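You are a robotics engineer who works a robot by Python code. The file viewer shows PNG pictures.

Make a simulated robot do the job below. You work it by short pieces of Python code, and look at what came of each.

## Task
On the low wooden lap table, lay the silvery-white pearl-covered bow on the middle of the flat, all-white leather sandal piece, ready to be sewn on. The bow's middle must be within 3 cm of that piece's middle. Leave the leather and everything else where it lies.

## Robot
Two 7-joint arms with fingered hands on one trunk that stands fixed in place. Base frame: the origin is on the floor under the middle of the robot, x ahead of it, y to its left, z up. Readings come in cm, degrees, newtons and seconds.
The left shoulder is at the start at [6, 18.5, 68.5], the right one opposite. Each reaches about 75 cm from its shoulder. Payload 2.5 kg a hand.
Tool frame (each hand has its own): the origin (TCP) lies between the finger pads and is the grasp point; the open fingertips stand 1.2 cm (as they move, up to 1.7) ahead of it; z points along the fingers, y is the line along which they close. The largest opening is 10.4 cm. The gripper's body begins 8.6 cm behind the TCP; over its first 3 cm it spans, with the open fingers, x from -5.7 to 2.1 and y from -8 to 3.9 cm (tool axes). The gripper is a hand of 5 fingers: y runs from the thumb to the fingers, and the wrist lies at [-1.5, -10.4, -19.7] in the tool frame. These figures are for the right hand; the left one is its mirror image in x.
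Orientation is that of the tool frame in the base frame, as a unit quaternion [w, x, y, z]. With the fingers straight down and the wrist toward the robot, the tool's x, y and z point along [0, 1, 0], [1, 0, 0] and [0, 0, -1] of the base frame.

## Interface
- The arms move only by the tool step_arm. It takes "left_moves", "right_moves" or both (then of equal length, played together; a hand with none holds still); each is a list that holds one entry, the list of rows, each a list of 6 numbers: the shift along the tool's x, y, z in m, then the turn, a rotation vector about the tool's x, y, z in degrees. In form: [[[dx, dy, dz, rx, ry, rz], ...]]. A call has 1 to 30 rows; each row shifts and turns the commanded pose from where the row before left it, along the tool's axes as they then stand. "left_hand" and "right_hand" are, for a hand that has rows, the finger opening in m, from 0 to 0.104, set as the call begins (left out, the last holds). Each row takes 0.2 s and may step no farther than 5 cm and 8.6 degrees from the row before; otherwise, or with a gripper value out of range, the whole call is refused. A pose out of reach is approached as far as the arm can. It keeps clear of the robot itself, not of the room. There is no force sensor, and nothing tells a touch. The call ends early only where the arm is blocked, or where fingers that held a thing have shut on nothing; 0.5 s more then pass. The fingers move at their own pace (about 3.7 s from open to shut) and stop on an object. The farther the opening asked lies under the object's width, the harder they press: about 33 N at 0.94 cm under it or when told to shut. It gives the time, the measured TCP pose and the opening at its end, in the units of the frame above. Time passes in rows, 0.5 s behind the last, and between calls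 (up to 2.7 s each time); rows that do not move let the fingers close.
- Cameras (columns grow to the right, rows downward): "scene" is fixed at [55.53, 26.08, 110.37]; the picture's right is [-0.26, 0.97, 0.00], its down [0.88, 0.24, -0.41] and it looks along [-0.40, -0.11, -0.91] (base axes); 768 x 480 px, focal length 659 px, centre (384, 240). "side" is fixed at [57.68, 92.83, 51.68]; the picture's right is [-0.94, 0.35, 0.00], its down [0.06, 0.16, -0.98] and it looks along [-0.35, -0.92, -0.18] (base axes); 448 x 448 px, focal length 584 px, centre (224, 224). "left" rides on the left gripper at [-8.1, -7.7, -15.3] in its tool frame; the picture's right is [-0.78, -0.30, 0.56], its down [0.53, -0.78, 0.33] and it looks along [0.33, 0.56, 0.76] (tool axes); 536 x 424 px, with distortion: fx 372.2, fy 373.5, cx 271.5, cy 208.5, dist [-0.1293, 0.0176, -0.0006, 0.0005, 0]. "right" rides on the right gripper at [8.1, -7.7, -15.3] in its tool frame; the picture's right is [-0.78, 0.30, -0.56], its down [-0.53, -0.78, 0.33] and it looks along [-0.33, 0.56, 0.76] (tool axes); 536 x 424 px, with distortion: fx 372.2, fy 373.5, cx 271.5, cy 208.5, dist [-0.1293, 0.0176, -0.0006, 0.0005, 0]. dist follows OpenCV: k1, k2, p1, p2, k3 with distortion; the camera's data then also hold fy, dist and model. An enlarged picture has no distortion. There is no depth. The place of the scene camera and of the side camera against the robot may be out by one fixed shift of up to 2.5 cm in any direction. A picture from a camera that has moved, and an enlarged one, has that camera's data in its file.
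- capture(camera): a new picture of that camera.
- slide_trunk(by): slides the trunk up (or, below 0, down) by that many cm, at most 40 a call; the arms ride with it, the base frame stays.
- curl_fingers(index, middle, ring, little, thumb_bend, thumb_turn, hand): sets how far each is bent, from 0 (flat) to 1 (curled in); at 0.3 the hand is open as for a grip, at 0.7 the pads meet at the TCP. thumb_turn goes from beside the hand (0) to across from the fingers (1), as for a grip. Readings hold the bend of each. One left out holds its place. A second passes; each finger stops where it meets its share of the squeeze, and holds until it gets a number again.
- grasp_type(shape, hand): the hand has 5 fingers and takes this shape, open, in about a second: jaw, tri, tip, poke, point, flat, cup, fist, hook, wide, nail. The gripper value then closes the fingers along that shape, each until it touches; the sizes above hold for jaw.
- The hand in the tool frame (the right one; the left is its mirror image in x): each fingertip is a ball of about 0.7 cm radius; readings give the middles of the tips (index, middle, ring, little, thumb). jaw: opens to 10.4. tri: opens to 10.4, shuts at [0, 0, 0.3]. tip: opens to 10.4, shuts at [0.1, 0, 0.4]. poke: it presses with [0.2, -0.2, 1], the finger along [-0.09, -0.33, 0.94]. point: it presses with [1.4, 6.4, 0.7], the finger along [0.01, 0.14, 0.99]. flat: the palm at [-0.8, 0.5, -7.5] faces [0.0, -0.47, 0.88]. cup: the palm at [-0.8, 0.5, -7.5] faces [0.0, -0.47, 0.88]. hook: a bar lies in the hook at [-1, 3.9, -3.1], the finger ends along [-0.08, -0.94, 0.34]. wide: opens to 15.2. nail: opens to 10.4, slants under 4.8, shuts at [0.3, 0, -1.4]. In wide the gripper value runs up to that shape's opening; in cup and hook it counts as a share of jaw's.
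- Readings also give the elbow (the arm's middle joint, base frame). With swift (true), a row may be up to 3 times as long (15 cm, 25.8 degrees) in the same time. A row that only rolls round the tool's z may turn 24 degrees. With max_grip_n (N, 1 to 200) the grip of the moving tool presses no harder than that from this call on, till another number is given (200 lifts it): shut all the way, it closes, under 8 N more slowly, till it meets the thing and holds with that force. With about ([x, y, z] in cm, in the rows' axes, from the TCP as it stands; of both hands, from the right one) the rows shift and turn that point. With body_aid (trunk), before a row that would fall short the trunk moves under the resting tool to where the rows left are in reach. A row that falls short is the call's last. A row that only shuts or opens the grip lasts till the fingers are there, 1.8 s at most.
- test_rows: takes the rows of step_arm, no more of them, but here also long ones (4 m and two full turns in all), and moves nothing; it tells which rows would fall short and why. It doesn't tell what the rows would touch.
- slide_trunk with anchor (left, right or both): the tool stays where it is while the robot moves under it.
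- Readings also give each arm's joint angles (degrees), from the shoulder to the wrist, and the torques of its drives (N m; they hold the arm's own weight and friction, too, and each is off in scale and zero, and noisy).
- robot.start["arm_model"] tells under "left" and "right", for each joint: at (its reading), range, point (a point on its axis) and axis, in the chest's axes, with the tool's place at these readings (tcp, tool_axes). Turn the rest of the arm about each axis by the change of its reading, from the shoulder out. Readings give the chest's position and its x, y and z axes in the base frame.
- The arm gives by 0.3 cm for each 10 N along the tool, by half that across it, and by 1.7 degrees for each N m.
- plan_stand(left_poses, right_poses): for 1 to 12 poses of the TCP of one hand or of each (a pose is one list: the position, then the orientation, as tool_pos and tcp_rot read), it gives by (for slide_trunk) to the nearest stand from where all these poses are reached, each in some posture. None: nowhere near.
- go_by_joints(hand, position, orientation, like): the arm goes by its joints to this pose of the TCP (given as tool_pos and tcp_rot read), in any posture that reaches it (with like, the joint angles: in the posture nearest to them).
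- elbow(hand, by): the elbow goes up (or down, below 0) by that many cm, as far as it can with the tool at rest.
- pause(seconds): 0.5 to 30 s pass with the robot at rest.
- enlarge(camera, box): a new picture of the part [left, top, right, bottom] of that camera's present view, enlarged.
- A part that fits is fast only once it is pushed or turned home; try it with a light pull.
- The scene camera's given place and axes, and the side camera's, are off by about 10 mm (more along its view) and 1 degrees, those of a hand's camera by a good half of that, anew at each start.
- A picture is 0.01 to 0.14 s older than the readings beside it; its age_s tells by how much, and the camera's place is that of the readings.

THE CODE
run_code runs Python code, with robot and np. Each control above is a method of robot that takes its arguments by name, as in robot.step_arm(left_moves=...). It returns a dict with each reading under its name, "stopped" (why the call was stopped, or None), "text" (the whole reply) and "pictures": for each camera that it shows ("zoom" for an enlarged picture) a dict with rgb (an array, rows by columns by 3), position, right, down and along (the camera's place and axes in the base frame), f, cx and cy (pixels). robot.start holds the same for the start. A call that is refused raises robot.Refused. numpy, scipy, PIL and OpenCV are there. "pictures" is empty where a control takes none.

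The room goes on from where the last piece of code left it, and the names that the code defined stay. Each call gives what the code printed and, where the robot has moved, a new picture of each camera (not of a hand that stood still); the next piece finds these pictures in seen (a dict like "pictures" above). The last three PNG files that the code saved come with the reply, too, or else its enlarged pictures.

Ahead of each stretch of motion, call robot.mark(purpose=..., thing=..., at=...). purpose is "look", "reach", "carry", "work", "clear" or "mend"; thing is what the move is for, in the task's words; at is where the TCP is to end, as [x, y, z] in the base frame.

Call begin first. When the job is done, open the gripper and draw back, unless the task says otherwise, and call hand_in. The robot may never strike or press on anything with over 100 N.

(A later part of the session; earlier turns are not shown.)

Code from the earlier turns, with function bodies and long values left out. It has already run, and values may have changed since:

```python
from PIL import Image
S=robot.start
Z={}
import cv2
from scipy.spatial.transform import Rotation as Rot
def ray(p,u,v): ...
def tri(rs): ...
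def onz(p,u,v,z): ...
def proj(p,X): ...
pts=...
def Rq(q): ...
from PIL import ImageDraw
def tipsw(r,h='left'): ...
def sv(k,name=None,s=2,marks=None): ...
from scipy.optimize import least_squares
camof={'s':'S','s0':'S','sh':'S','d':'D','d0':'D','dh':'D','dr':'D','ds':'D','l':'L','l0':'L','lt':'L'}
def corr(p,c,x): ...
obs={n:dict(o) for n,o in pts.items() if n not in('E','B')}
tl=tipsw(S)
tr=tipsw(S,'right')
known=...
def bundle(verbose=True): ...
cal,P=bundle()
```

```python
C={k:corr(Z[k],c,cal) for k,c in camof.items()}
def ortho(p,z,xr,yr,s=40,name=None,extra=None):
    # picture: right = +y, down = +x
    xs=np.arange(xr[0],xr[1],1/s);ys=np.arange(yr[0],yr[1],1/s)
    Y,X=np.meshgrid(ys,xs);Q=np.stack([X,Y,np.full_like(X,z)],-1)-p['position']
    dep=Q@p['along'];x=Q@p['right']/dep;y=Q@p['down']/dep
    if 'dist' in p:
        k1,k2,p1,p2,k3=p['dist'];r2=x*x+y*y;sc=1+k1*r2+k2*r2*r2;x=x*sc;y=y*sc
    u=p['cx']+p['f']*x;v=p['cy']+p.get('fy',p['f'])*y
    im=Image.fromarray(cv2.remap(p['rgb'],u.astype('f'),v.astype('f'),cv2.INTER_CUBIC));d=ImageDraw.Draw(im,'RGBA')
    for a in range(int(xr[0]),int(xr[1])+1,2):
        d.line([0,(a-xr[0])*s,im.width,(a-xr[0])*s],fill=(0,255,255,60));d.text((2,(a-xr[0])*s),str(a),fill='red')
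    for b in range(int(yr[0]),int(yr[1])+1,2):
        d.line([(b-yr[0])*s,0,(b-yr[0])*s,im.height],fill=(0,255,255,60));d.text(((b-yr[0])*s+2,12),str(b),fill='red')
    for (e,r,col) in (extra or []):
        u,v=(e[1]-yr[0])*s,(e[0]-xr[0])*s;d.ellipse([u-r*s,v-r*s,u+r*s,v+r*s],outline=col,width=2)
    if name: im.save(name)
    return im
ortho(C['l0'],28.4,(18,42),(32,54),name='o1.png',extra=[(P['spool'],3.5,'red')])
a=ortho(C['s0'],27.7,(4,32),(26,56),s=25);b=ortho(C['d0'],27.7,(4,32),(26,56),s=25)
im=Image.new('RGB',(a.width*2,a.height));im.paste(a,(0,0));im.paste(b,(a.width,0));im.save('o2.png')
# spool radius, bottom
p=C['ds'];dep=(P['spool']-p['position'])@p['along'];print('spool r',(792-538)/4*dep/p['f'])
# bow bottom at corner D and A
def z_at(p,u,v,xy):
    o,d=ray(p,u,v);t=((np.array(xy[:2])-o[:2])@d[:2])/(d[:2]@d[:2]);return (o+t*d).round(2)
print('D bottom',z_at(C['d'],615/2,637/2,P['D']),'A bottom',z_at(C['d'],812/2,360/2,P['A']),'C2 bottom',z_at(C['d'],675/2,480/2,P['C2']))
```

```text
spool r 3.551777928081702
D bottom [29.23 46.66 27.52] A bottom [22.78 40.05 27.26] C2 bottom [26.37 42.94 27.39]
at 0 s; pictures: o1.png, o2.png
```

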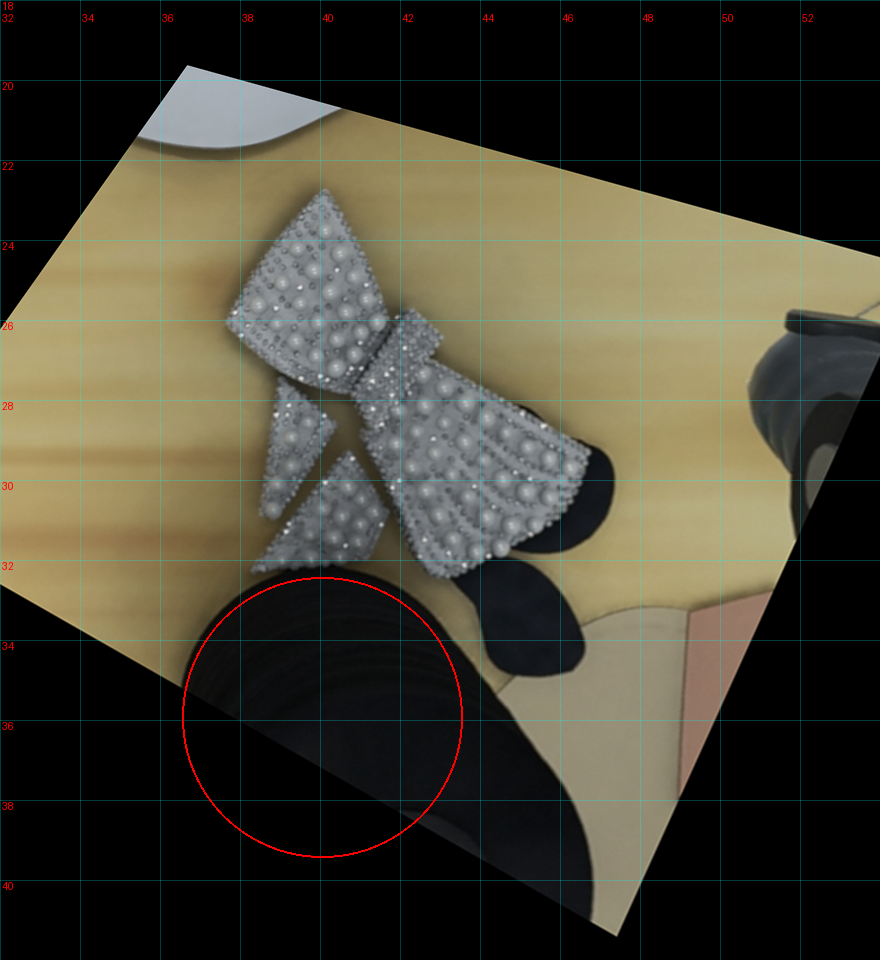

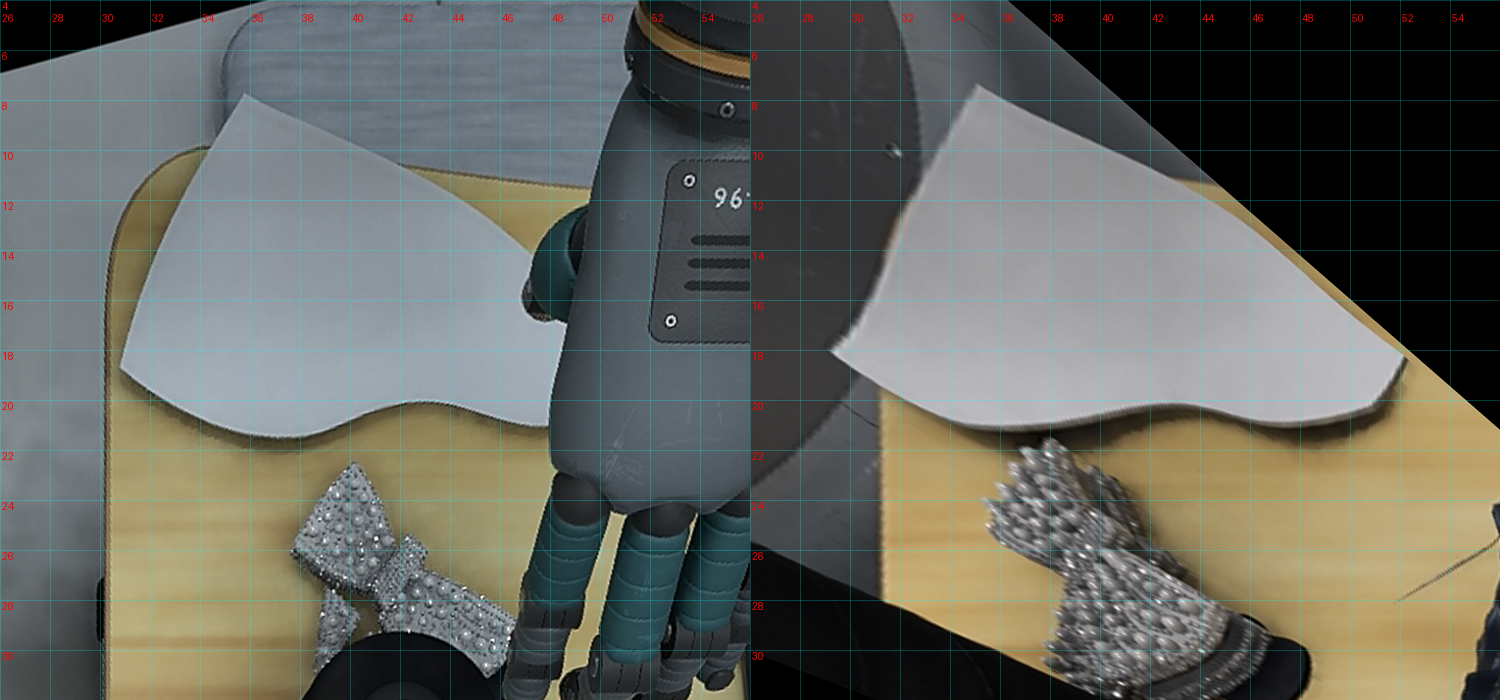

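```python
w1=[onz(C['l'],u/2,v/2,28.5) for u,v in [(848,750),(864,680),(878,600),(880,520),(872,435)]]
w2=[onz(C['l'],u/2,v/2,28.6) for u,v in [(211,462),(203,400),(203,355),(228,300),(270,245),(300,195),(325,182)]]
def Ryaw(yaw,tilt=0):
    R0=np.array([[0,1,0],[1,0,0],[0,0,-1.]]).T
    return Rot.from_euler('z',yaw,degrees=True).as_matrix()@R0@Rot.from_euler('x',tilt,degrees=True).as_matrix()
G=np.array([27.7,42.1,28.7])
for yaw in (42,46,50):
    R=Ryaw(yaw);print(yaw)
    print(' w1',((np.array(w1)-G)@R)[:,:2].round(2).tolist());print(' w2',((np.array(w2)-G)@R)[:,:2].round(2).tolist());print(' spool',((P['spool']-G)@R).round(2))
print(z_at(C['d'],480/2,232/2,P['B']))
def quat(R):
    q=Rot.from_matrix(R).as_quat();return [q[3],q[0],q[1],q[2]]
def rows_from(p0,R0,poses):
    rows=[];p=np.array(p0,float);R=R0
    for q,Q in poses:
        rows.append([float(a) for a in np.r_[R.T@(np.array(q)-p)/100,np.degrees(Rot.from_matrix(R.T@Q).as_rotvec())]]);p=np.array(q,float);R=Q
    return rows
p0=np.array(S['left_tool_pos']);R0=Rq(S['left_tcp_rot'])
Rg=Ryaw(45)
way=[([27.7,42.1,42],Rg),([27.7,42.1,34],Rg),(G,Rg),([27.0,42.1,33],Rg),([15.8,40.3,33],Rg),([15.8,40.3,29],Rg)]
print(robot.test_rows(left_moves=[rows_from(p0,R0,way)])['text'])
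print(robot.plan_stand(left_poses=[[float(a) for a in list(q)+quat(Q)] for q,Q in way])['text'])
```

```text
42
 w1 [[1.82, -5.07], [0.87, -5.01], [-0.2, -4.9], [-1.22, -4.65], [-2.26, -4.26]]
 w2 [[2.44, 4.2], [1.6, 4.65], [0.93, 4.9], [-0.07, 4.82], [-1.2, 4.47], [-2.17, 4.29], [-2.53, 3.97]]
 spool [ -7.01   4.76 -10.28]
46
 w1 [[2.17, -4.94], [1.22, -4.94], [0.14, -4.9], [-0.89, -4.72], [-1.96, -4.41]]
 w2 [[2.14, 4.36], [1.27, 4.75], [0.59, 4.96], [-0.41, 4.8], [-1.51, 4.38], [-2.46, 4.12], [-2.8, 3.79]]
 spool [ -7.33   4.26 -10.28]
50
 w1 [[2.51, -4.77], [1.56, -4.84], [0.49, -4.88], [-0.56, -4.77], [-1.65, -4.54]]
 w2 [[1.83, 4.49], [0.94, 4.83], [0.24, 4.99], [-0.74, 4.76], [-1.81, 4.26], [-2.74, 3.94], [-3.06, 3.58]]
 spool [ -7.61   3.74 -10.28]
[26.17 37.62 28.52]
every row is in reach
left fingertips at the last pose, as now bent (base frame): [[20.3, 43.9, 28.8], [19.1, 45.2, 28.7], [18.0, 46.5, 29.1], [16.7, 47.3, 31.0], [11.6, 36.1, 28.9]]
by: 0.0
at 0 s; pictures: scene, side
```

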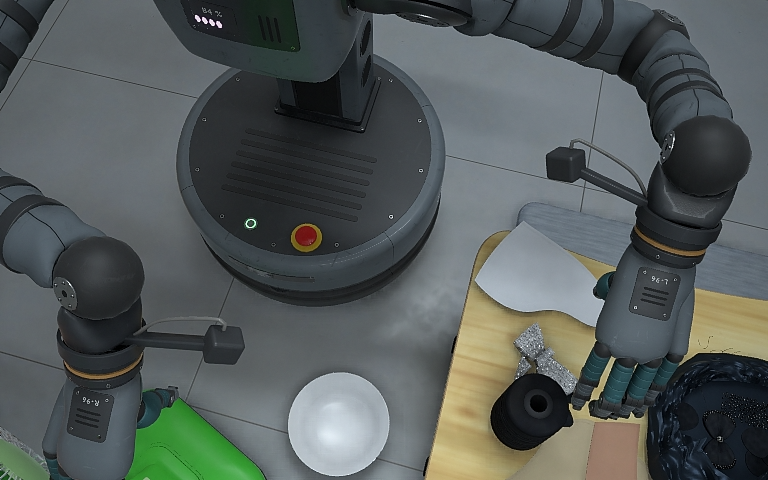

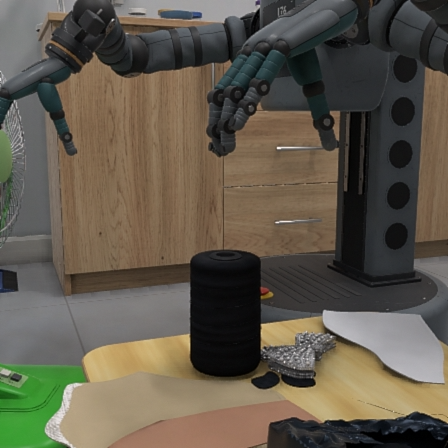

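```python
from scipy.spatial.transform import Slerp
def ss(t): t=np.clip(t,0,1);return t*t*(3-2*t)
def slerp(Ra,Rb,t): return Ra@Rot.from_rotvec(Rot.from_matrix(Ra.T@Rb).as_rotvec()*t).as_matrix()
Rg=Ryaw(46,-1.5)
print('thumb/finger z offsets',(Rg@[0,-5.5,.3])[2],(Rg@[0,5.5,.45])[2])
H=np.array([27.7,42.1,33.0])
N=14;poses=[]
for i in range(1,N+1):
    t=i/N;a=ss(t/0.55);b=ss(t**1.35)
    poses.append((np.r_[p0[:2]+(H[:2]-p0[:2])*a,p0[2]+(H[2]-p0[2])*b],slerp(R0,Rg,a)))
rows=rows_from(p0,R0,poses)
for (q,Q),r in zip(poses,rows):print(q.round(1),round(np.linalg.norm(r[3:]),1),((P['spool']-q)@Q).round(1))
if max(np.linalg.norm(r[3:]) for r in rows)>8.5:
    N=16;poses=[]
    for i in range(1,N+1):
        t=i/N;a=ss(t/0.55);b=ss(t**1.35)
        poses.append((np.r_[p0[:2]+(H[:2]-p0[:2])*a,p0[2]+(H[2]-p0[2])*b],slerp(R0,Rg,a)))
    rows=rows_from(p0,R0,poses)
assert (Rg@[0,-5.5,.3])[2]<(Rg@[0,5.5,.45])[2]
robot.mark(purpose='reach',thing='silvery-white pearl-covered bow',at=[27.7,42.1,28.6])
r=robot.grasp_type(shape='wide',hand='left')
r=robot.step_arm(left_moves=[rows],left_hand=0.118)
cmd=(H,Rg)
print(r['text'])
```

```text
thumb/finger z offsets -0.44387041318596954 -0.30587258054569844
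[31.5 42.3 50.1] 2.1 [-2.4  4.4 11.1]
[31.  42.3 49.9] 5.6 [-2.9  4.6 10.9]
[30.3 42.3 49.4] 7.8 [-3.6  4.7 10.4]
[29.6 42.2 48.6] 8.9 [-4.6  4.8  9.7]
[28.8 42.2 47.5] 8.7 [-5.7  4.7  8.6]
[28.2 42.1 46. ] 7.3 [-6.6  4.4  7.1]
[27.8 42.1 44.3] 4.7 [-7.2  4.2  5.4]
[27.7 42.1 42.3] 1.1 [-7.3  4.2  3.5]
[27.7 42.1 40.3] 0.0 [-7.3  4.2  1.4]
[27.7 42.1 38.2] 0.0 [-7.3  4.3 -0.7]
[27.7 42.1 36.2] 0.0 [-7.3  4.3 -2.6]
[27.7 42.1 34.6] 0.0 [-7.3  4.4 -4.3]
[27.7 42.1 33.4] 0.0 [-7.3  4.4 -5.4]
[27.7 42.1 33. ] 0.0 [-7.3  4.4 -5.9]
time_s: 5.3
left_tool_pos: [27.55, 42.02, 32.99]
left_tcp_rot: [0.003, 0.374, 0.927, 0.011]
left_finger_gap: 11.55
left_shape: wide
left_bend: [0.26, 0.27, 0.25, 0.22, 0.13, 0.97]
left_fingertips: [[-0.6, 6.67, -0.11], [1.14, 6.47, -0.03], [2.82, 6.66, -0.42], [4.27, 6.41, -2.4], [-0.02, -6.69, -0.22]]
left_joint angles: [-41.5, 36.4, 29.5, 128.9, 15.6, -71.1, 53.2]
left_joint torques: [0.06, 4.03, 4.32, 4.26, -0.71, 0.48, -0.07]
left_elbow: [-6.85, 35.21, 51.56]
right_tool_pos: [52.83, 2.95, 47.78]
right_tcp_rot: [0.0, 0.707, 0.708, -0.001]
right_finger_gap: 10.37
right_shape: jaw
right_bend: [0.3, 0.3, 0.3, 0.3, 0.3, 0.97]
right_fingertips: [[0.56, 5.73, 0.31], [-1.14, 5.86, 0.32], [-2.78, 5.93, 0.0], [-4.25, 5.7, -1.88], [0.0, -6.0, 0.22]]
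right_joint angles: [79.7, 11.6, -78.2, 85.4, 44.1, -86.4, 70.3]
right_joint torques: [10.15, 0.21, 4.53, 2.48, -0.86, 0.29, -0.02]
right_elbow: [32.43, -21.87, 64.15]
left joints allow a turn about the tool's z of: [200.0, -220.0]
trunk travel left (down, up): [-24.0, 61.0]
chest position: [0.22, 0.11, 68.55]
chest axes: [[1.0, 0.0, -0.0026], [0.0, 1.0, -0.0017], [0.0026, 0.0017, 1.0]]
at 5 s; pictures: scene, left, side
```

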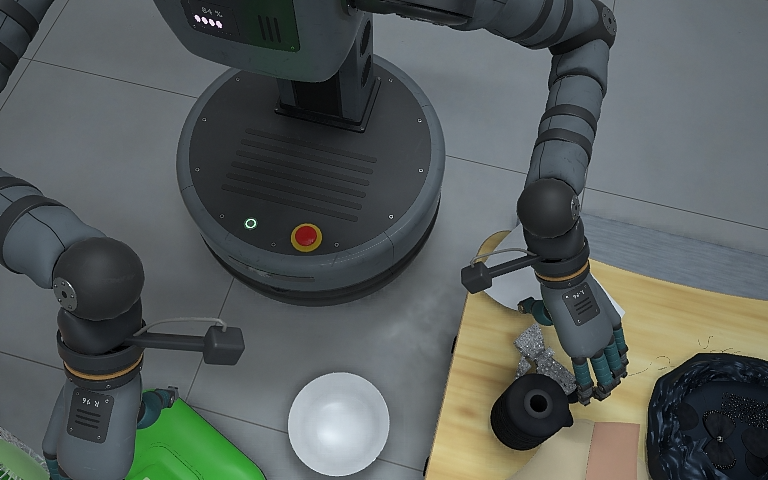

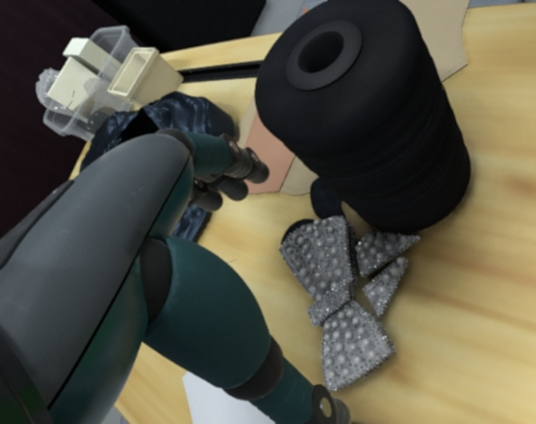

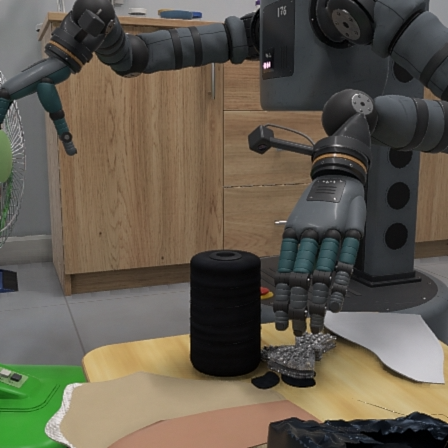

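```python
r1=r
Z['l2']=robot.enlarge(camera='left',box=[250,195,450,400])['pictures']['zoom'];camof['l2']='L'
Z['d2']=robot.enlarge(camera='side',box=[245,285,355,395])['pictures']['zoom'];camof['d2']='D'
Z['s2']=robot.enlarge(camera='scene',box=[490,285,650,415])['pictures']['zoom'];camof['s2']='S'
def svc(k,tips=(),dots=(),s=2):
    p=corr(Z[k],camof[k],cal);im=Image.fromarray(p['rgb']); im=im.resize((im.width*s,im.height*s),Image.LANCZOS);d=ImageDraw.Draw(im)
    for t in tips:
        u,v=proj(p,t)*s; r=0.7*p['f']*s/((t-p['position'])@p['along'])
        d.ellipse([u-r,v-r,u+r,v+r],outline='red'); print(k,'tip',np.round(t,2),round(u),round(v))
    for t in dots:
        u,v=proj(p,t)*s;d.ellipse([u-2,v-2,u+2,v+2],fill='red');print(k,'dot',np.round(t,2),round(u),round(v))
    im.save(k+'.png')
for k in('l2','d2','s2'): svc(k,tipsw(r1),[P[n] for n in('A','C1','C2','D','pA','pB','pD','T1')])
```

```text
l2 tip [32.61 46.4  33.25] 148 -85
l2 tip [31.22 47.47 33.17] 69 -10
l2 tip [30.13 48.76 33.57] -29 30
l2 tip [28.89 49.55 35.55] -187 49
l2 tip [22.92 37.19 33.06] 456 910
l2 dot [22.76 40.06 28.52] 418 772
l2 dot [25.68 42.12 28.7 ] 364 504
l2 dot [26.35 42.95 28.73] 334 440
l2 dot [29.21 46.67 28.59] 225 206
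l2 dot [23.77 40.02 28.84] 436 699
l2 dot [25.62 38.37 28.77] 592 619
l2 dot [29.57 46.05 28.9 ] 250 190
l2 dot [28.65 40.46 27.88] 552 360
d2 tip [32.61 46.4  33.25] 303 333
d2 tip [31.22 47.47 33.17] 454 355
d2 tip [30.13 48.76 33.57] 595 348
d2 tip [28.89 49.55 35.55] 735 188
d2 tip [22.92 37.19 33.06] 637 47
d2 dot [22.76 40.06 28.52] 743 424
d2 dot [25.68 42.12 28.7 ] 631 493
d2 dot [26.35 42.95 28.73] 618 522
d2 dot [29.21 46.67 28.59] 563 679
d2 dot [23.77 40.02 28.84] 677 410
d2 dot [25.62 38.37 28.77] 498 390
d2 dot [29.57 46.05 28.9 ] 512 639
d2 dot [28.65 40.46 27.88] 368 537
s2 tip [32.61 46.4  33.25] 875 847
s2 tip [31.22 47.47 33.17] 949 782
s2 tip [30.13 48.76 33.57] 1044 733
s2 tip [28.89 49.55 35.55] 1142 644
s2 tip [22.92 37.19 33.06] 416 162
s2 dot [22.76 40.06 28.52] 524 276
s2 dot [25.68 42.12 28.7 ] 613 454
s2 dot [26.35 42.95 28.73] 655 502
s2 dot [29.21 46.67 28.59] 839 714
s2 dot [23.77 40.02 28.84] 516 322
s2 dot [25.62 38.37 28.77] 407 396
s2 dot [29.57 46.05 28.9 ] 806 720
s2 dot [28.65 40.46 27.88] 483 601
at 5 s; pictures: l2.png, d2.png, s2.png
```

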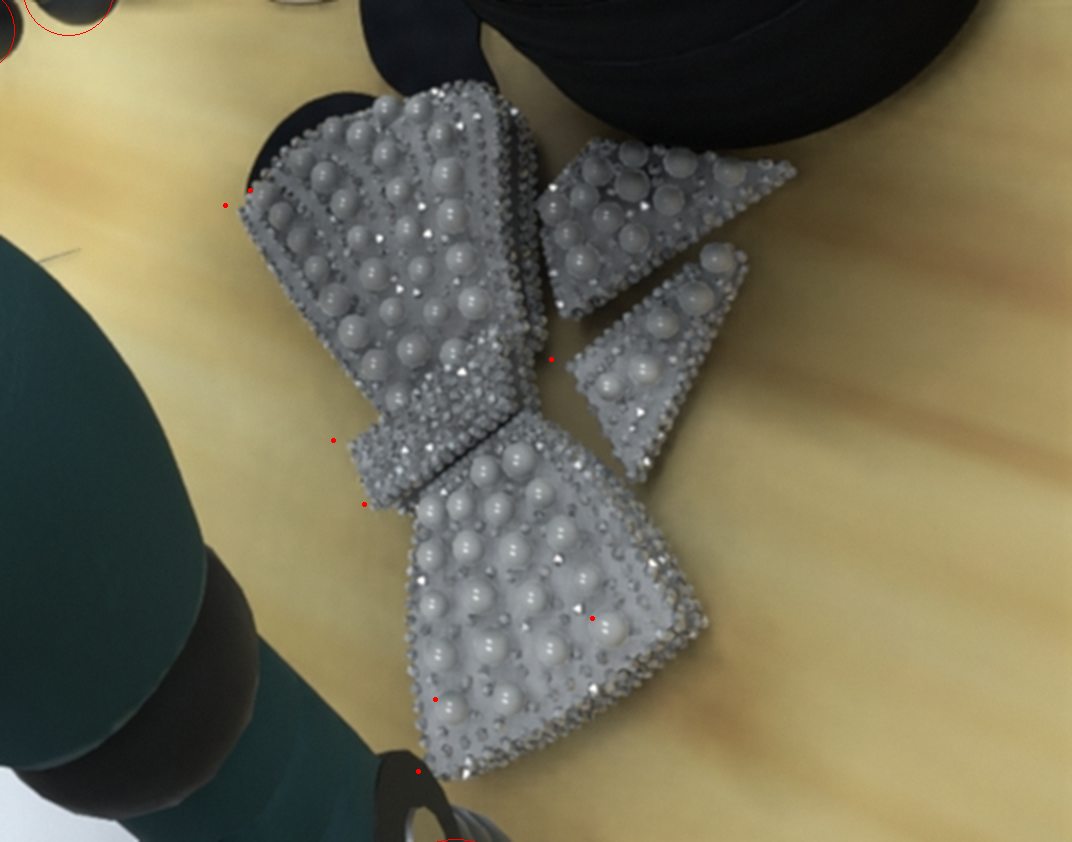

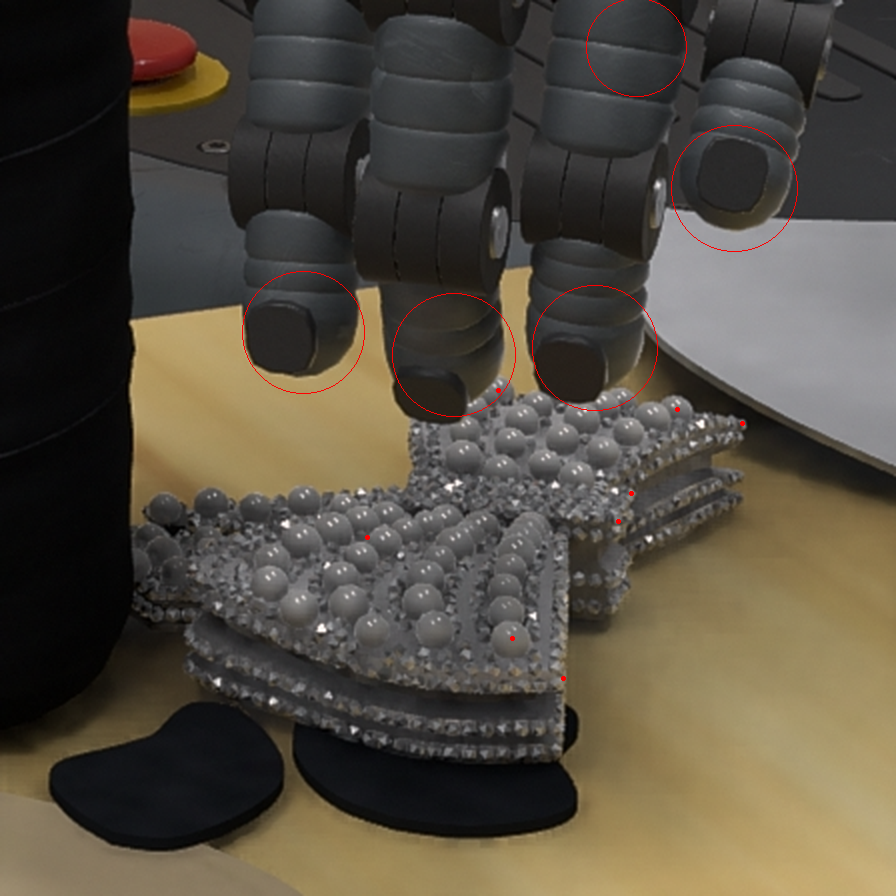

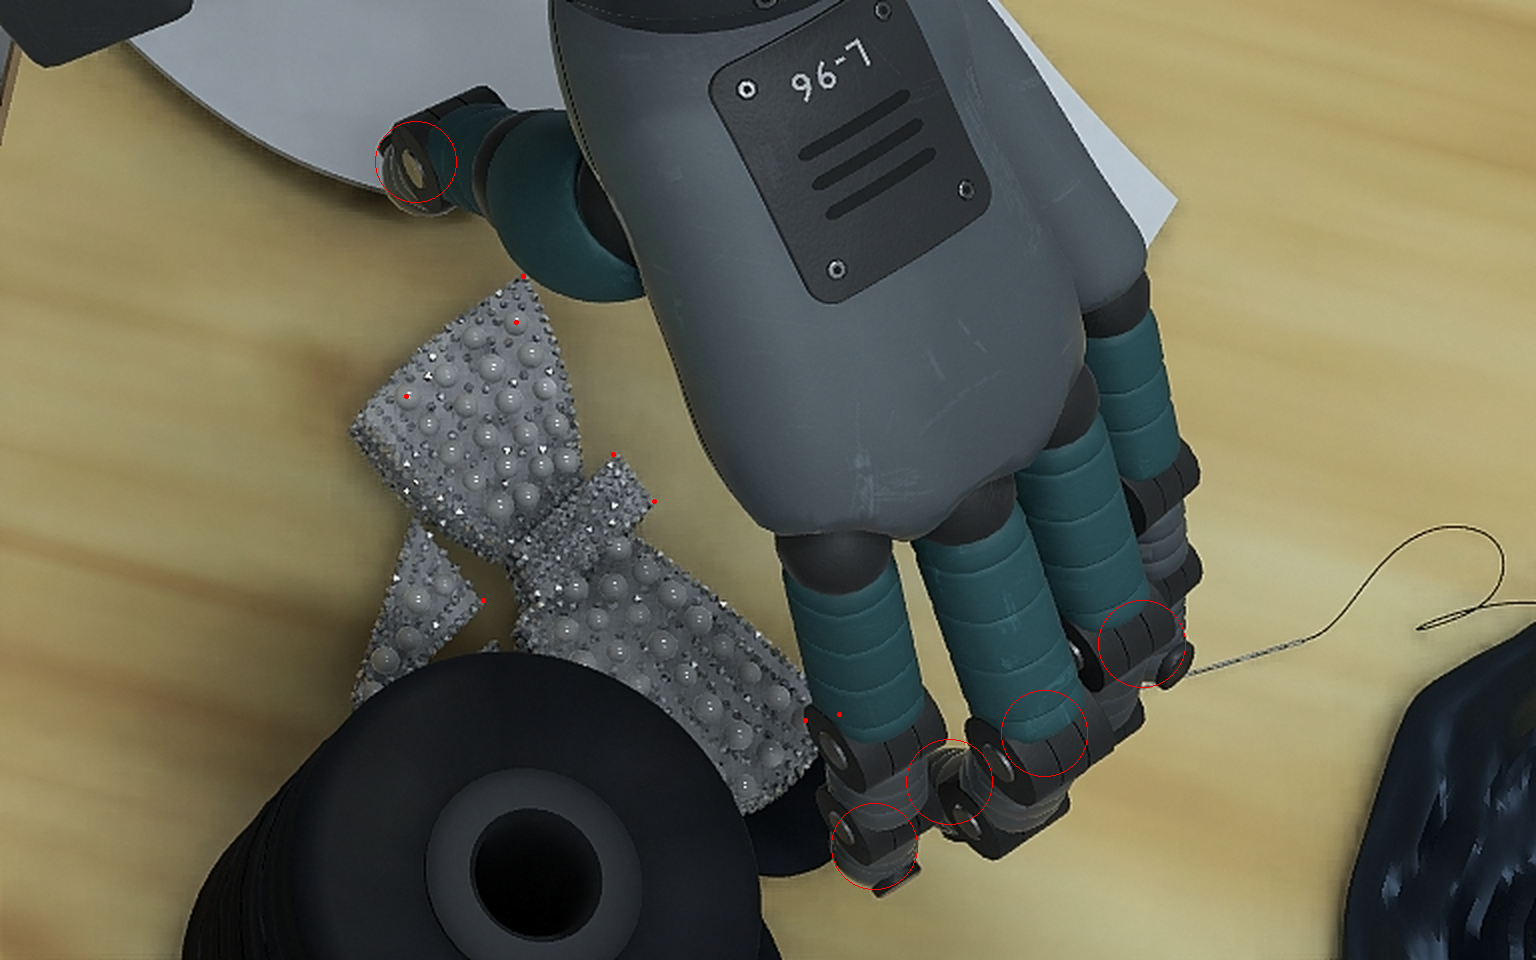

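```python
for n,v in dict(pA=(451,708),pB=(608,628),pD=(264,194),C1=(376,508),C2=(350,443),T1=(570,366),T2=(637,480),D=(240,210)).items(): obs[n]['l2']=v
t1=tipsw(r1)
known+= [('d2',t1[0],(300,320)),('d2',t1[2],(590,342)),('d2',t1[3],(735,176)),('s2',t1[0],(877,848)),('s2',t1[4],(422,174))]
cal,P=bundle()
C={k:corr(Z[k],c,cal) for k,c in camof.items()}
zt=P['D'][2]
w1=[onz(C['l'],u/2,v/2,zt-.1) for u,v in [(848,750),(864,680),(878,600),(880,520),(872,435)]]
w2=[onz(C['l'],u/2,v/2,zt) for u,v in [(211,462),(203,400),(203,355),(228,300),(270,245),(300,195),(325,182)]]
R=Ryaw(46)
print(' w1',((np.array(w1)-G)@R)[:,:2].round(2).tolist());print(' w2',((np.array(w2)-G)@R)[:,:2].round(2).tolist())
print('D bottom',z_at(C['d'],615/2,637/2,P['D']),'A bottom',z_at(C['d'],812/2,360/2,P['A']),'C2 bottom',z_at(C['d'],675/2,480/2,P['C2']))
L3,e=tri([ray(C['s2'],1178/2,201/2),ray(C['d0'],441,315)]);print('L3',L3,e)
# leather front edge heights: intersect scene edge rays with side edge curve
```

```text
A [22.72 39.93 28.28] [('s', 0.02), ('l', 0.0), ('d', 0.02)]
C1 [25.67 42.01 28.49] [('s', 0.05), ('l', 0.07), ('d', 0.01), ('l2', 0.03)]
C2 [26.35 42.84 28.51] [('s', 0.01), ('l', 0.03), ('d', 0.07), ('l2', 0.04)]
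D [29.22 46.56 28.37] [('l', 0.03), ('d', 0.01), ('l2', 0.03)]
T1 [28.66 40.32 27.61] [('s', 0.02), ('l', 0.02), ('l2', 0.03)]
T2 [27.49 38.9  27.53] [('s', 0.05), ('l', 0.03), ('l2', 0.05)]
pA [23.73 39.88 28.6 ] [('s', 0.01), ('l', 0.02), ('d', 0.01), ('l2', 0.02)]
pB [25.59 38.23 28.55] [('s', 0.02), ('l', 0.03), ('d', 0.04), ('l2', 0.02)]
pD [29.58 45.94 28.69] [('s', 0.03), ('l', 0.05), ('d', 0.01), ('l2', 0.02)]
B [26.07 37.52 27.59] [('s', 0.0), ('l', 0.0)]
spool [35.97 40.01 38.92] [('s0', 0.02), ('lt', 0.03), ('ds', 0.01)]
pink1 [33.51 49.46 27.23] [('s0', 0.01), ('lt', 0.01), ('d', 0.02)]
L1 [18.91 30.62 28.  ] [('s0', 0.0), ('d', 0.0)]
L2 [ 7.71 35.58 27.62] [('s0', 0.0), ('d0', 0.0)]
known sh [-0.02 -0.03]
known sh [-0.09 -0.03]
known sh [0.05 0.  ]
known dh [-0.05  0.11]
known dh [-0.   -0.06]
known dh [ 0.   -0.03]
known dr [ 0.   -0.01]
known lt [ 0.11 -0.01]
known lt [ 0.03 -0.01]
known lt [-0.04  0.05]
known lt [-0.01  0.02]
known d2 [0.09 0.03]
known d2 [ 0.1  -0.06]
known d2 [0.02 0.02]
known s2 [ 0.08 -0.06]
known s2 [ 0.06 -0.19]
[ 0.02 -0.55 -1.7   0.53  0.26 -0.12  0.21  0.41 -0.19 -0.23 -0.3   0.08
 -0.88  0.29  0.41  0.27  0.25 -0.47 -1.42  0.53  1.24] 15.274200063966019
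sd first pt [0.07087034 0.07691459 0.11880511]
 w1 [[2.11, -5.06], [1.15, -5.07], [0.06, -5.02], [-0.98, -4.84], [-2.06, -4.53]]
 w2 [[2.08, 4.29], [1.2, 4.7], [0.52, 4.9], [-0.49, 4.75], [-1.6, 4.33], [-2.56, 4.07], [-2.9, 3.74]]
D bottom [29.23 46.55 27.3 ] A bottom [22.74 39.91 27.01] C2 bottom [26.36 42.83 27.16]
L3 [17.66918664 51.60957702 27.12152515] [np.float64(0.01590206155547074), np.float64(0.015902061555470526)]
at 5 s; pictures: none, as the robot has not moved
```

```python
def rel(r,dps):
    R=Rq(r['left_tcp_rot']);prev=np.zeros(3);rows=[]
    for d in dps:
        d=np.array(d,float);rows.append([float(a) for a in R.T@(d-prev)/100]+[0,0,0]);prev=d
    return rows
tgt=np.array([27.6,42.02,28.45]);d=tgt-np.array(r1['left_tool_pos'])
robot.mark(purpose='reach',thing='silvery-white pearl-covered bow',at=tgt.tolist())
r2=robot.step_arm(left_moves=[rel(r1,[d*ss(i/7) for i in range(1,8)])])
def show(r):
    for k in('stopped','left_tool_pos','left_tcp_rot','left_finger_gap','left_bend','left_fingertips','left_joint torques'):print(k,r[k])
    print(tipsw(r).round(2))
show(r2)
Z['d3']=robot.enlarge(camera='side',box=[245,300,345,400])['pictures']['zoom'];camof['d3']='D'
Z['l3']=robot.enlarge(camera='left',box=[150,130,480,424])['pictures']['zoom'];camof['l3']='L'
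sv('d3');sv('l3')
```

```text
stopped None
left_tool_pos [27.67, 41.9, 28.39]
left_tcp_rot [0.003, 0.374, 0.927, 0.011]
left_finger_gap 11.55
left_bend [0.26, 0.27, 0.25, 0.22, 0.13, 0.97]
left_fingertips [[-0.6, 6.67, -0.11], [1.14, 6.47, -0.03], [2.82, 6.66, -0.42], [4.27, 6.41, -2.4], [-0.02, -6.69, -0.22]]
left_joint torques [0.51, 3.92, 3.89, 4.36, -0.81, 0.49, 0.0]
[[32.73 46.28 28.65]
 [31.34 47.35 28.57]
 [30.25 48.64 28.97]
 [29.01 49.43 30.95]
 [23.04 37.07 28.46]]
at 7 s; pictures: scene, left, side, d3.png, l3.png
```

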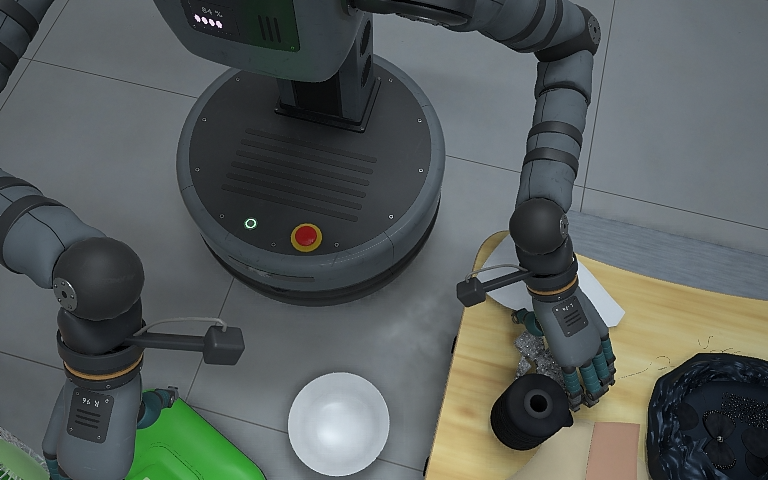

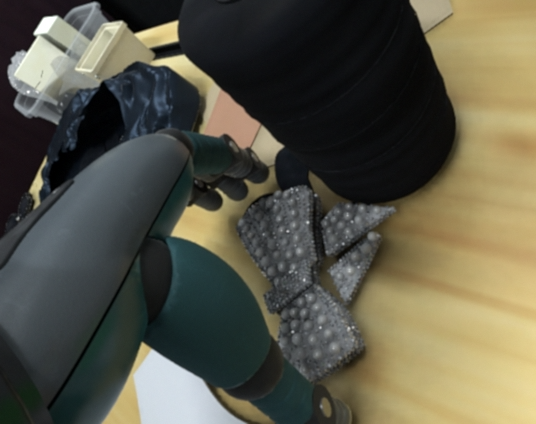

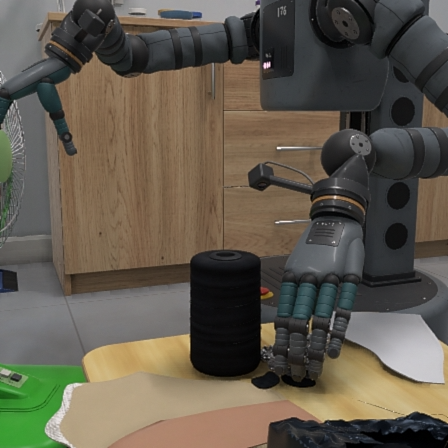

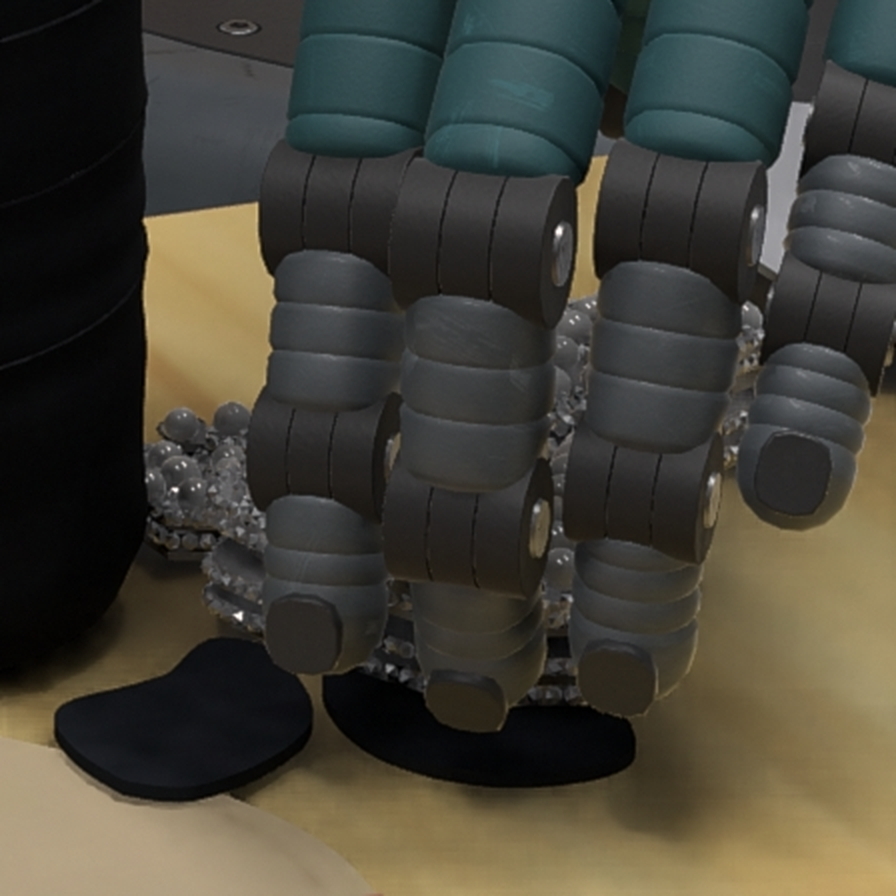

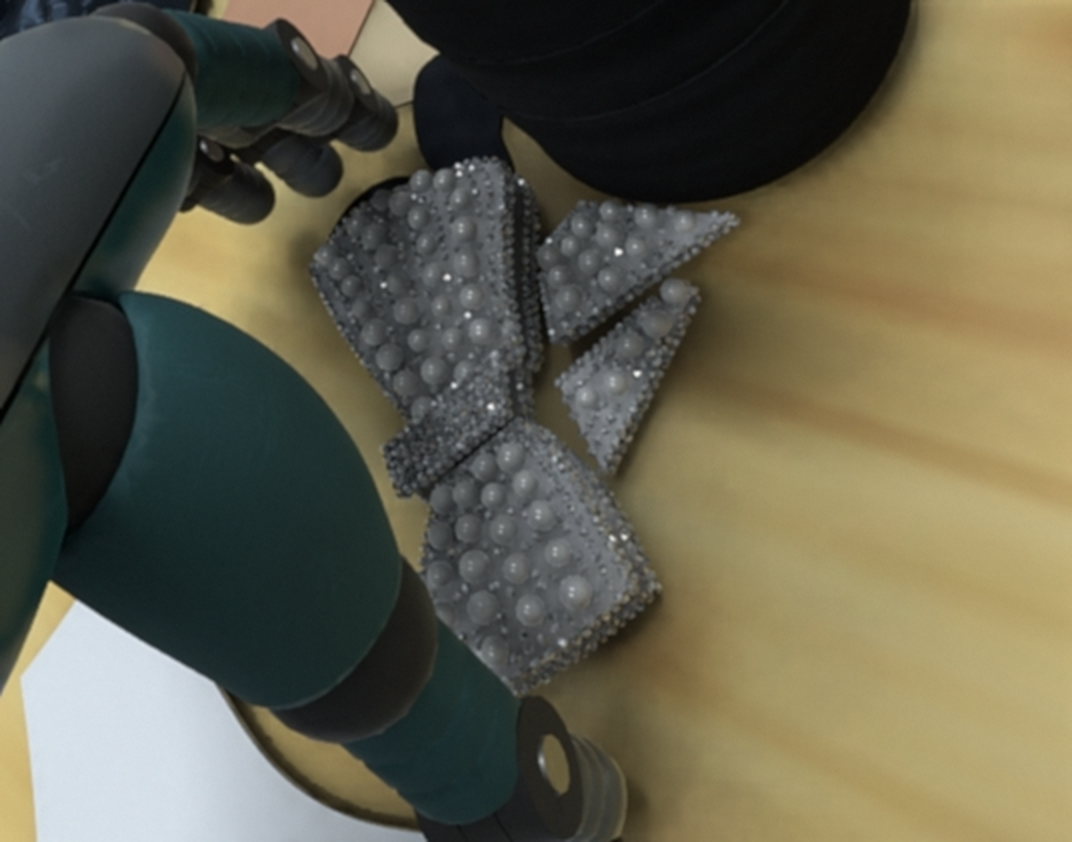

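```python
robot.mark(purpose='reach',thing='silvery-white pearl-covered bow',at=r2['left_tool_pos'])
r3=robot.step_arm(left_moves=[[[0,0,0,0,0,0]]],left_hand=0.086,max_grip_n=5)
show(r3)
Z['d4']=robot.enlarge(camera='side',box=[245,300,345,400])['pictures']['zoom'];camof['d4']='D'
Z['l4']=robot.enlarge(camera='left',box=[150,130,480,424])['pictures']['zoom'];camof['l4']='L'
Z['s4']=robot.enlarge(camera='scene',box=[490,295,620,415])['pictures']['zoom'];camof['s4']='S'
sv('d4');sv('l4');sv('s4')
```

```text
stopped None
left_tool_pos [27.54, 41.91, 28.61]
left_tcp_rot [0.003, 0.374, 0.927, 0.011]
left_finger_gap 9.02
left_bend [0.38, 0.37, 0.41, 0.43, 0.32, 0.98]
left_fingertips [[-0.6, 4.89, 0.41], [1.04, 4.94, 0.42], [2.74, 4.55, -0.01], [4.2, 4.38, -1.32], [0.07, -5.49, 0.26]]
left_joint torques [0.34, 4.6, 3.58, 4.14, -0.54, 0.3, -0.08]
[[31.37 45.02 28.31]
 [30.22 46.2  28.3 ]
 [28.72 47.09 28.73]
 [27.54 47.95 30.04]
 [23.68 38.01 28.23]]
at 8 s; pictures: scene, left, side, d4.png, l4.png, s4.png
```

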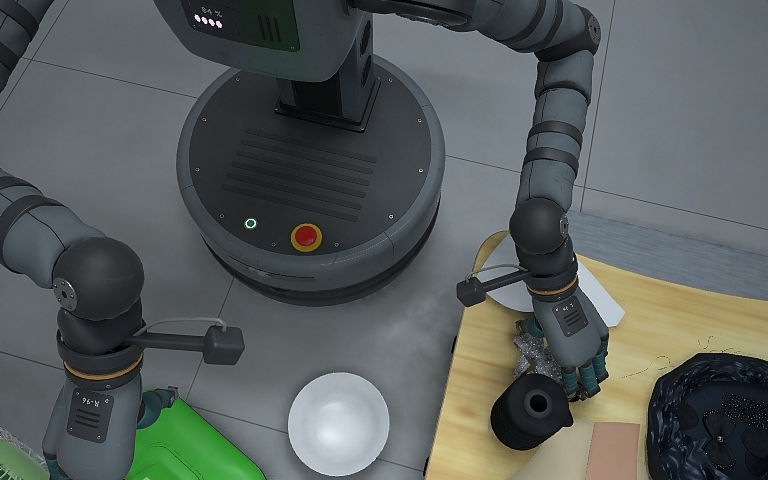

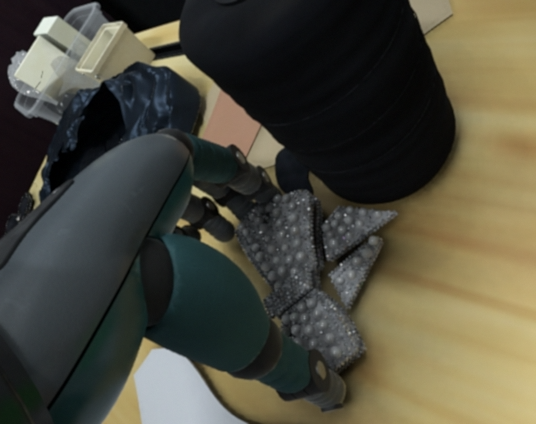

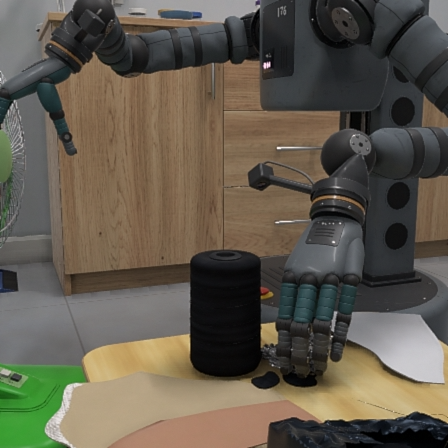

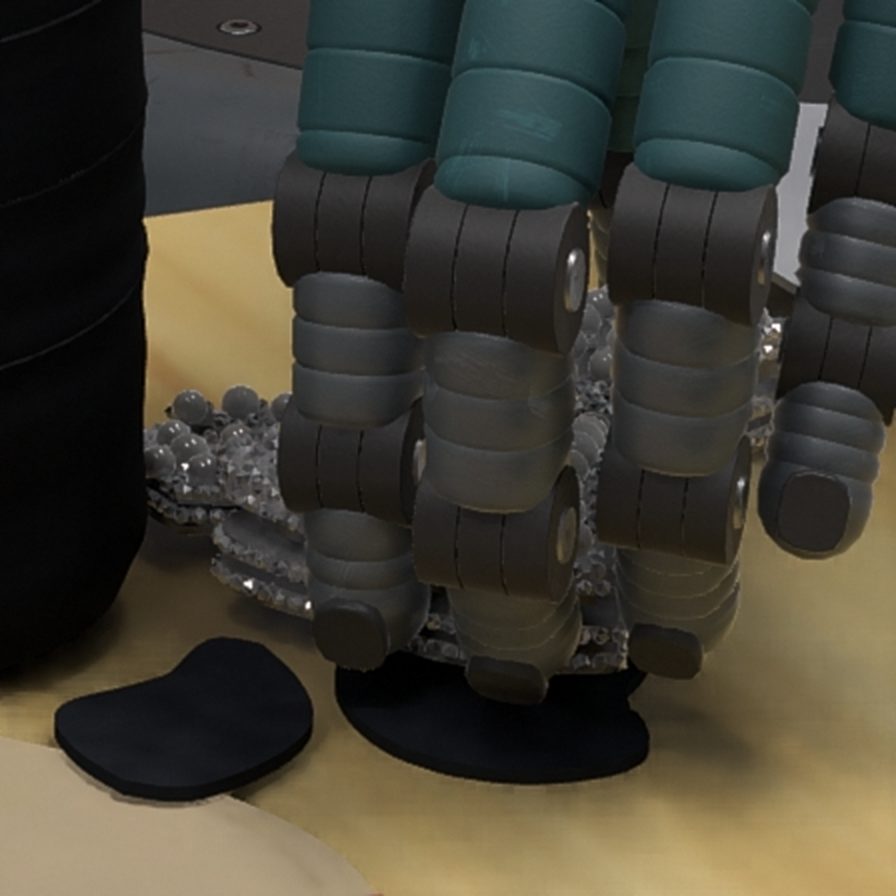

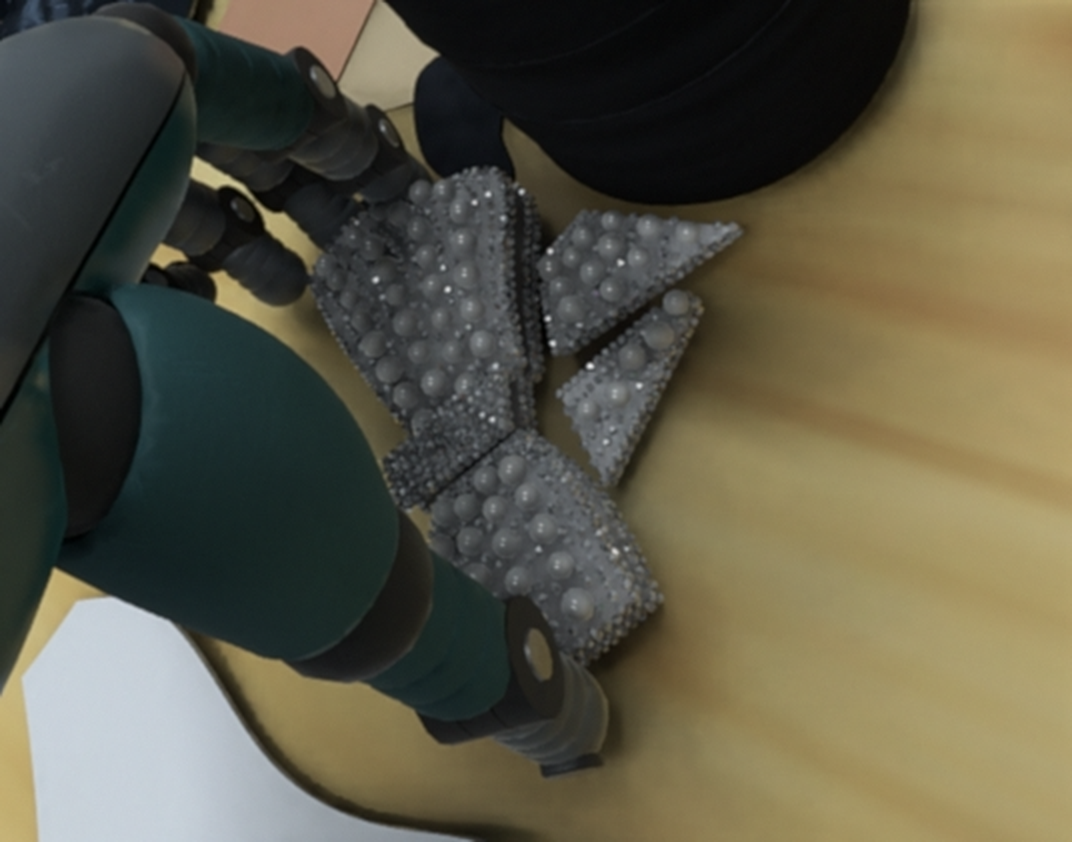

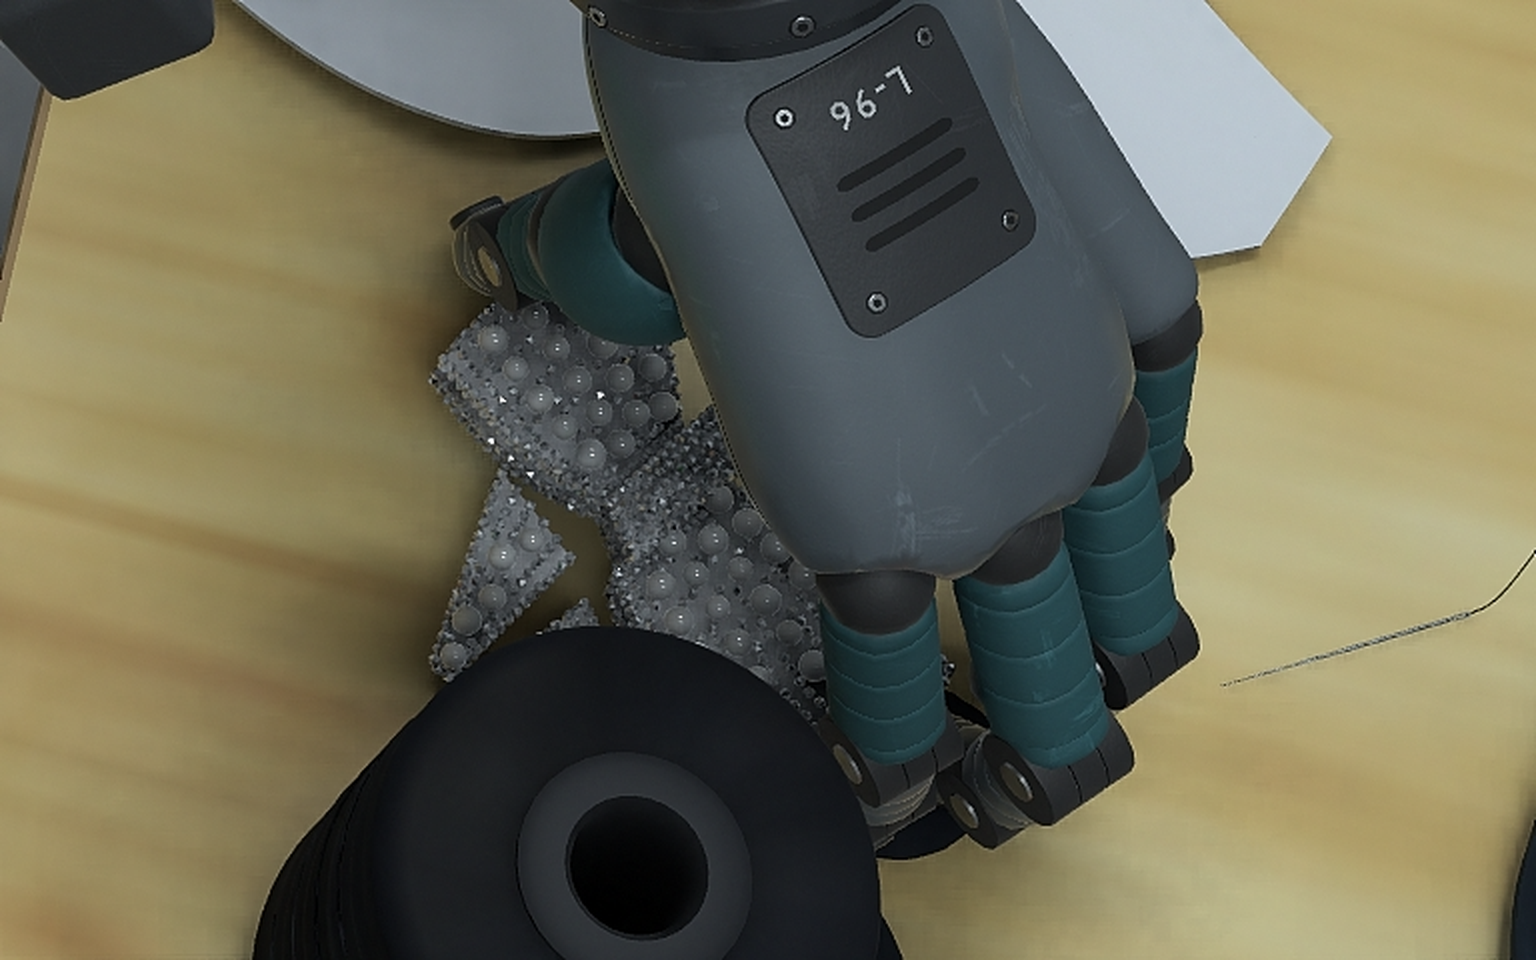

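```python
Z['dl']=robot.enlarge(camera='side',box=[315,285,448,400])['pictures']['zoom'];camof['dl']='D'
C={k:corr(Z[k],c,cal) for k,c in camof.items()}
ol=[('s0',v) for v in [(667,73),(740,125),(815,175),(870,220),(925,280)]]+[('s4',v) for v in [(1205,0),(1332,137),(1262,246),(1195,257)]]+[('s0',v) for v in [(922,452),(880,437),(830,410),(790,395),(750,392),(700,398),(650,396),(600,378),(550,345),(493,287),(520,235),(570,170),(620,115)]]
OL=np.array([onz(C[k],u/2,v/2,27.6) for k,(u,v) in ol])
m=cv2.moments(OL[:,:2].astype('f'));cen=np.array([m['m10'],m['m01']])/m['m00'];print('centroid',cen,'area',m['m00'])
print('bbox',(OL.min(0)+OL.max(0))/2,'minrect',cv2.minAreaRect(OL[:,:2].astype('f')))
robot.mark(purpose='carry',thing='silvery-white pearl-covered bow',at=[15.6,40.6,29.0])
r4=robot.step_arm(left_moves=[rel(r3,[[-.03,0,.25],[-.12,0,.8],[-.3,0,1.6],[-.6,-.05,2.4],[-1.1,-.1,3.1],[-1.7,-.2,3.5]])])
show(r4)
Z['d5']=robot.enlarge(camera='side',box=[245,280,365,400])['pictures']['zoom'];camof['d5']='D'
Z['l5']=robot.enlarge(camera='left',box=[150,130,480,424])['pictures']['zoom'];camof['l5']='L'
sv('dl');sv('d5');sv('l5')
```

```text
centroid [15.84906048 39.99935896] area 176.76609586289396
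bbox [14.62527742 41.05405011 27.6       ] minrect ((17.20627784729004, 41.271419525146484), (19.28411102294922, 12.6515531539917), 65.66307830810547)
stopped None
left_tool_pos [25.96, 41.87, 32.08]
left_tcp_rot [0.004, 0.374, 0.927, 0.011]
left_finger_gap 8.9
left_bend [0.39, 0.38, 0.42, 0.43, 0.32, 0.98]
left_fingertips [[-0.6, 4.87, 0.38], [1.05, 4.86, 0.41], [2.73, 4.43, -0.01], [4.2, 4.38, -1.32], [0.05, -5.32, 0.4]]
left_joint torques [0.22, 4.23, 4.04, 3.78, -0.68, 0.37, -0.06]
[[29.78 44.97 31.81]
 [28.58 46.1  31.78]
 [27.07 46.95 32.2 ]
 [25.95 47.91 33.51]
 [22.24 38.08 31.56]]
at 10 s; pictures: scene, left, side, dl.png, d5.png, l5.png
```

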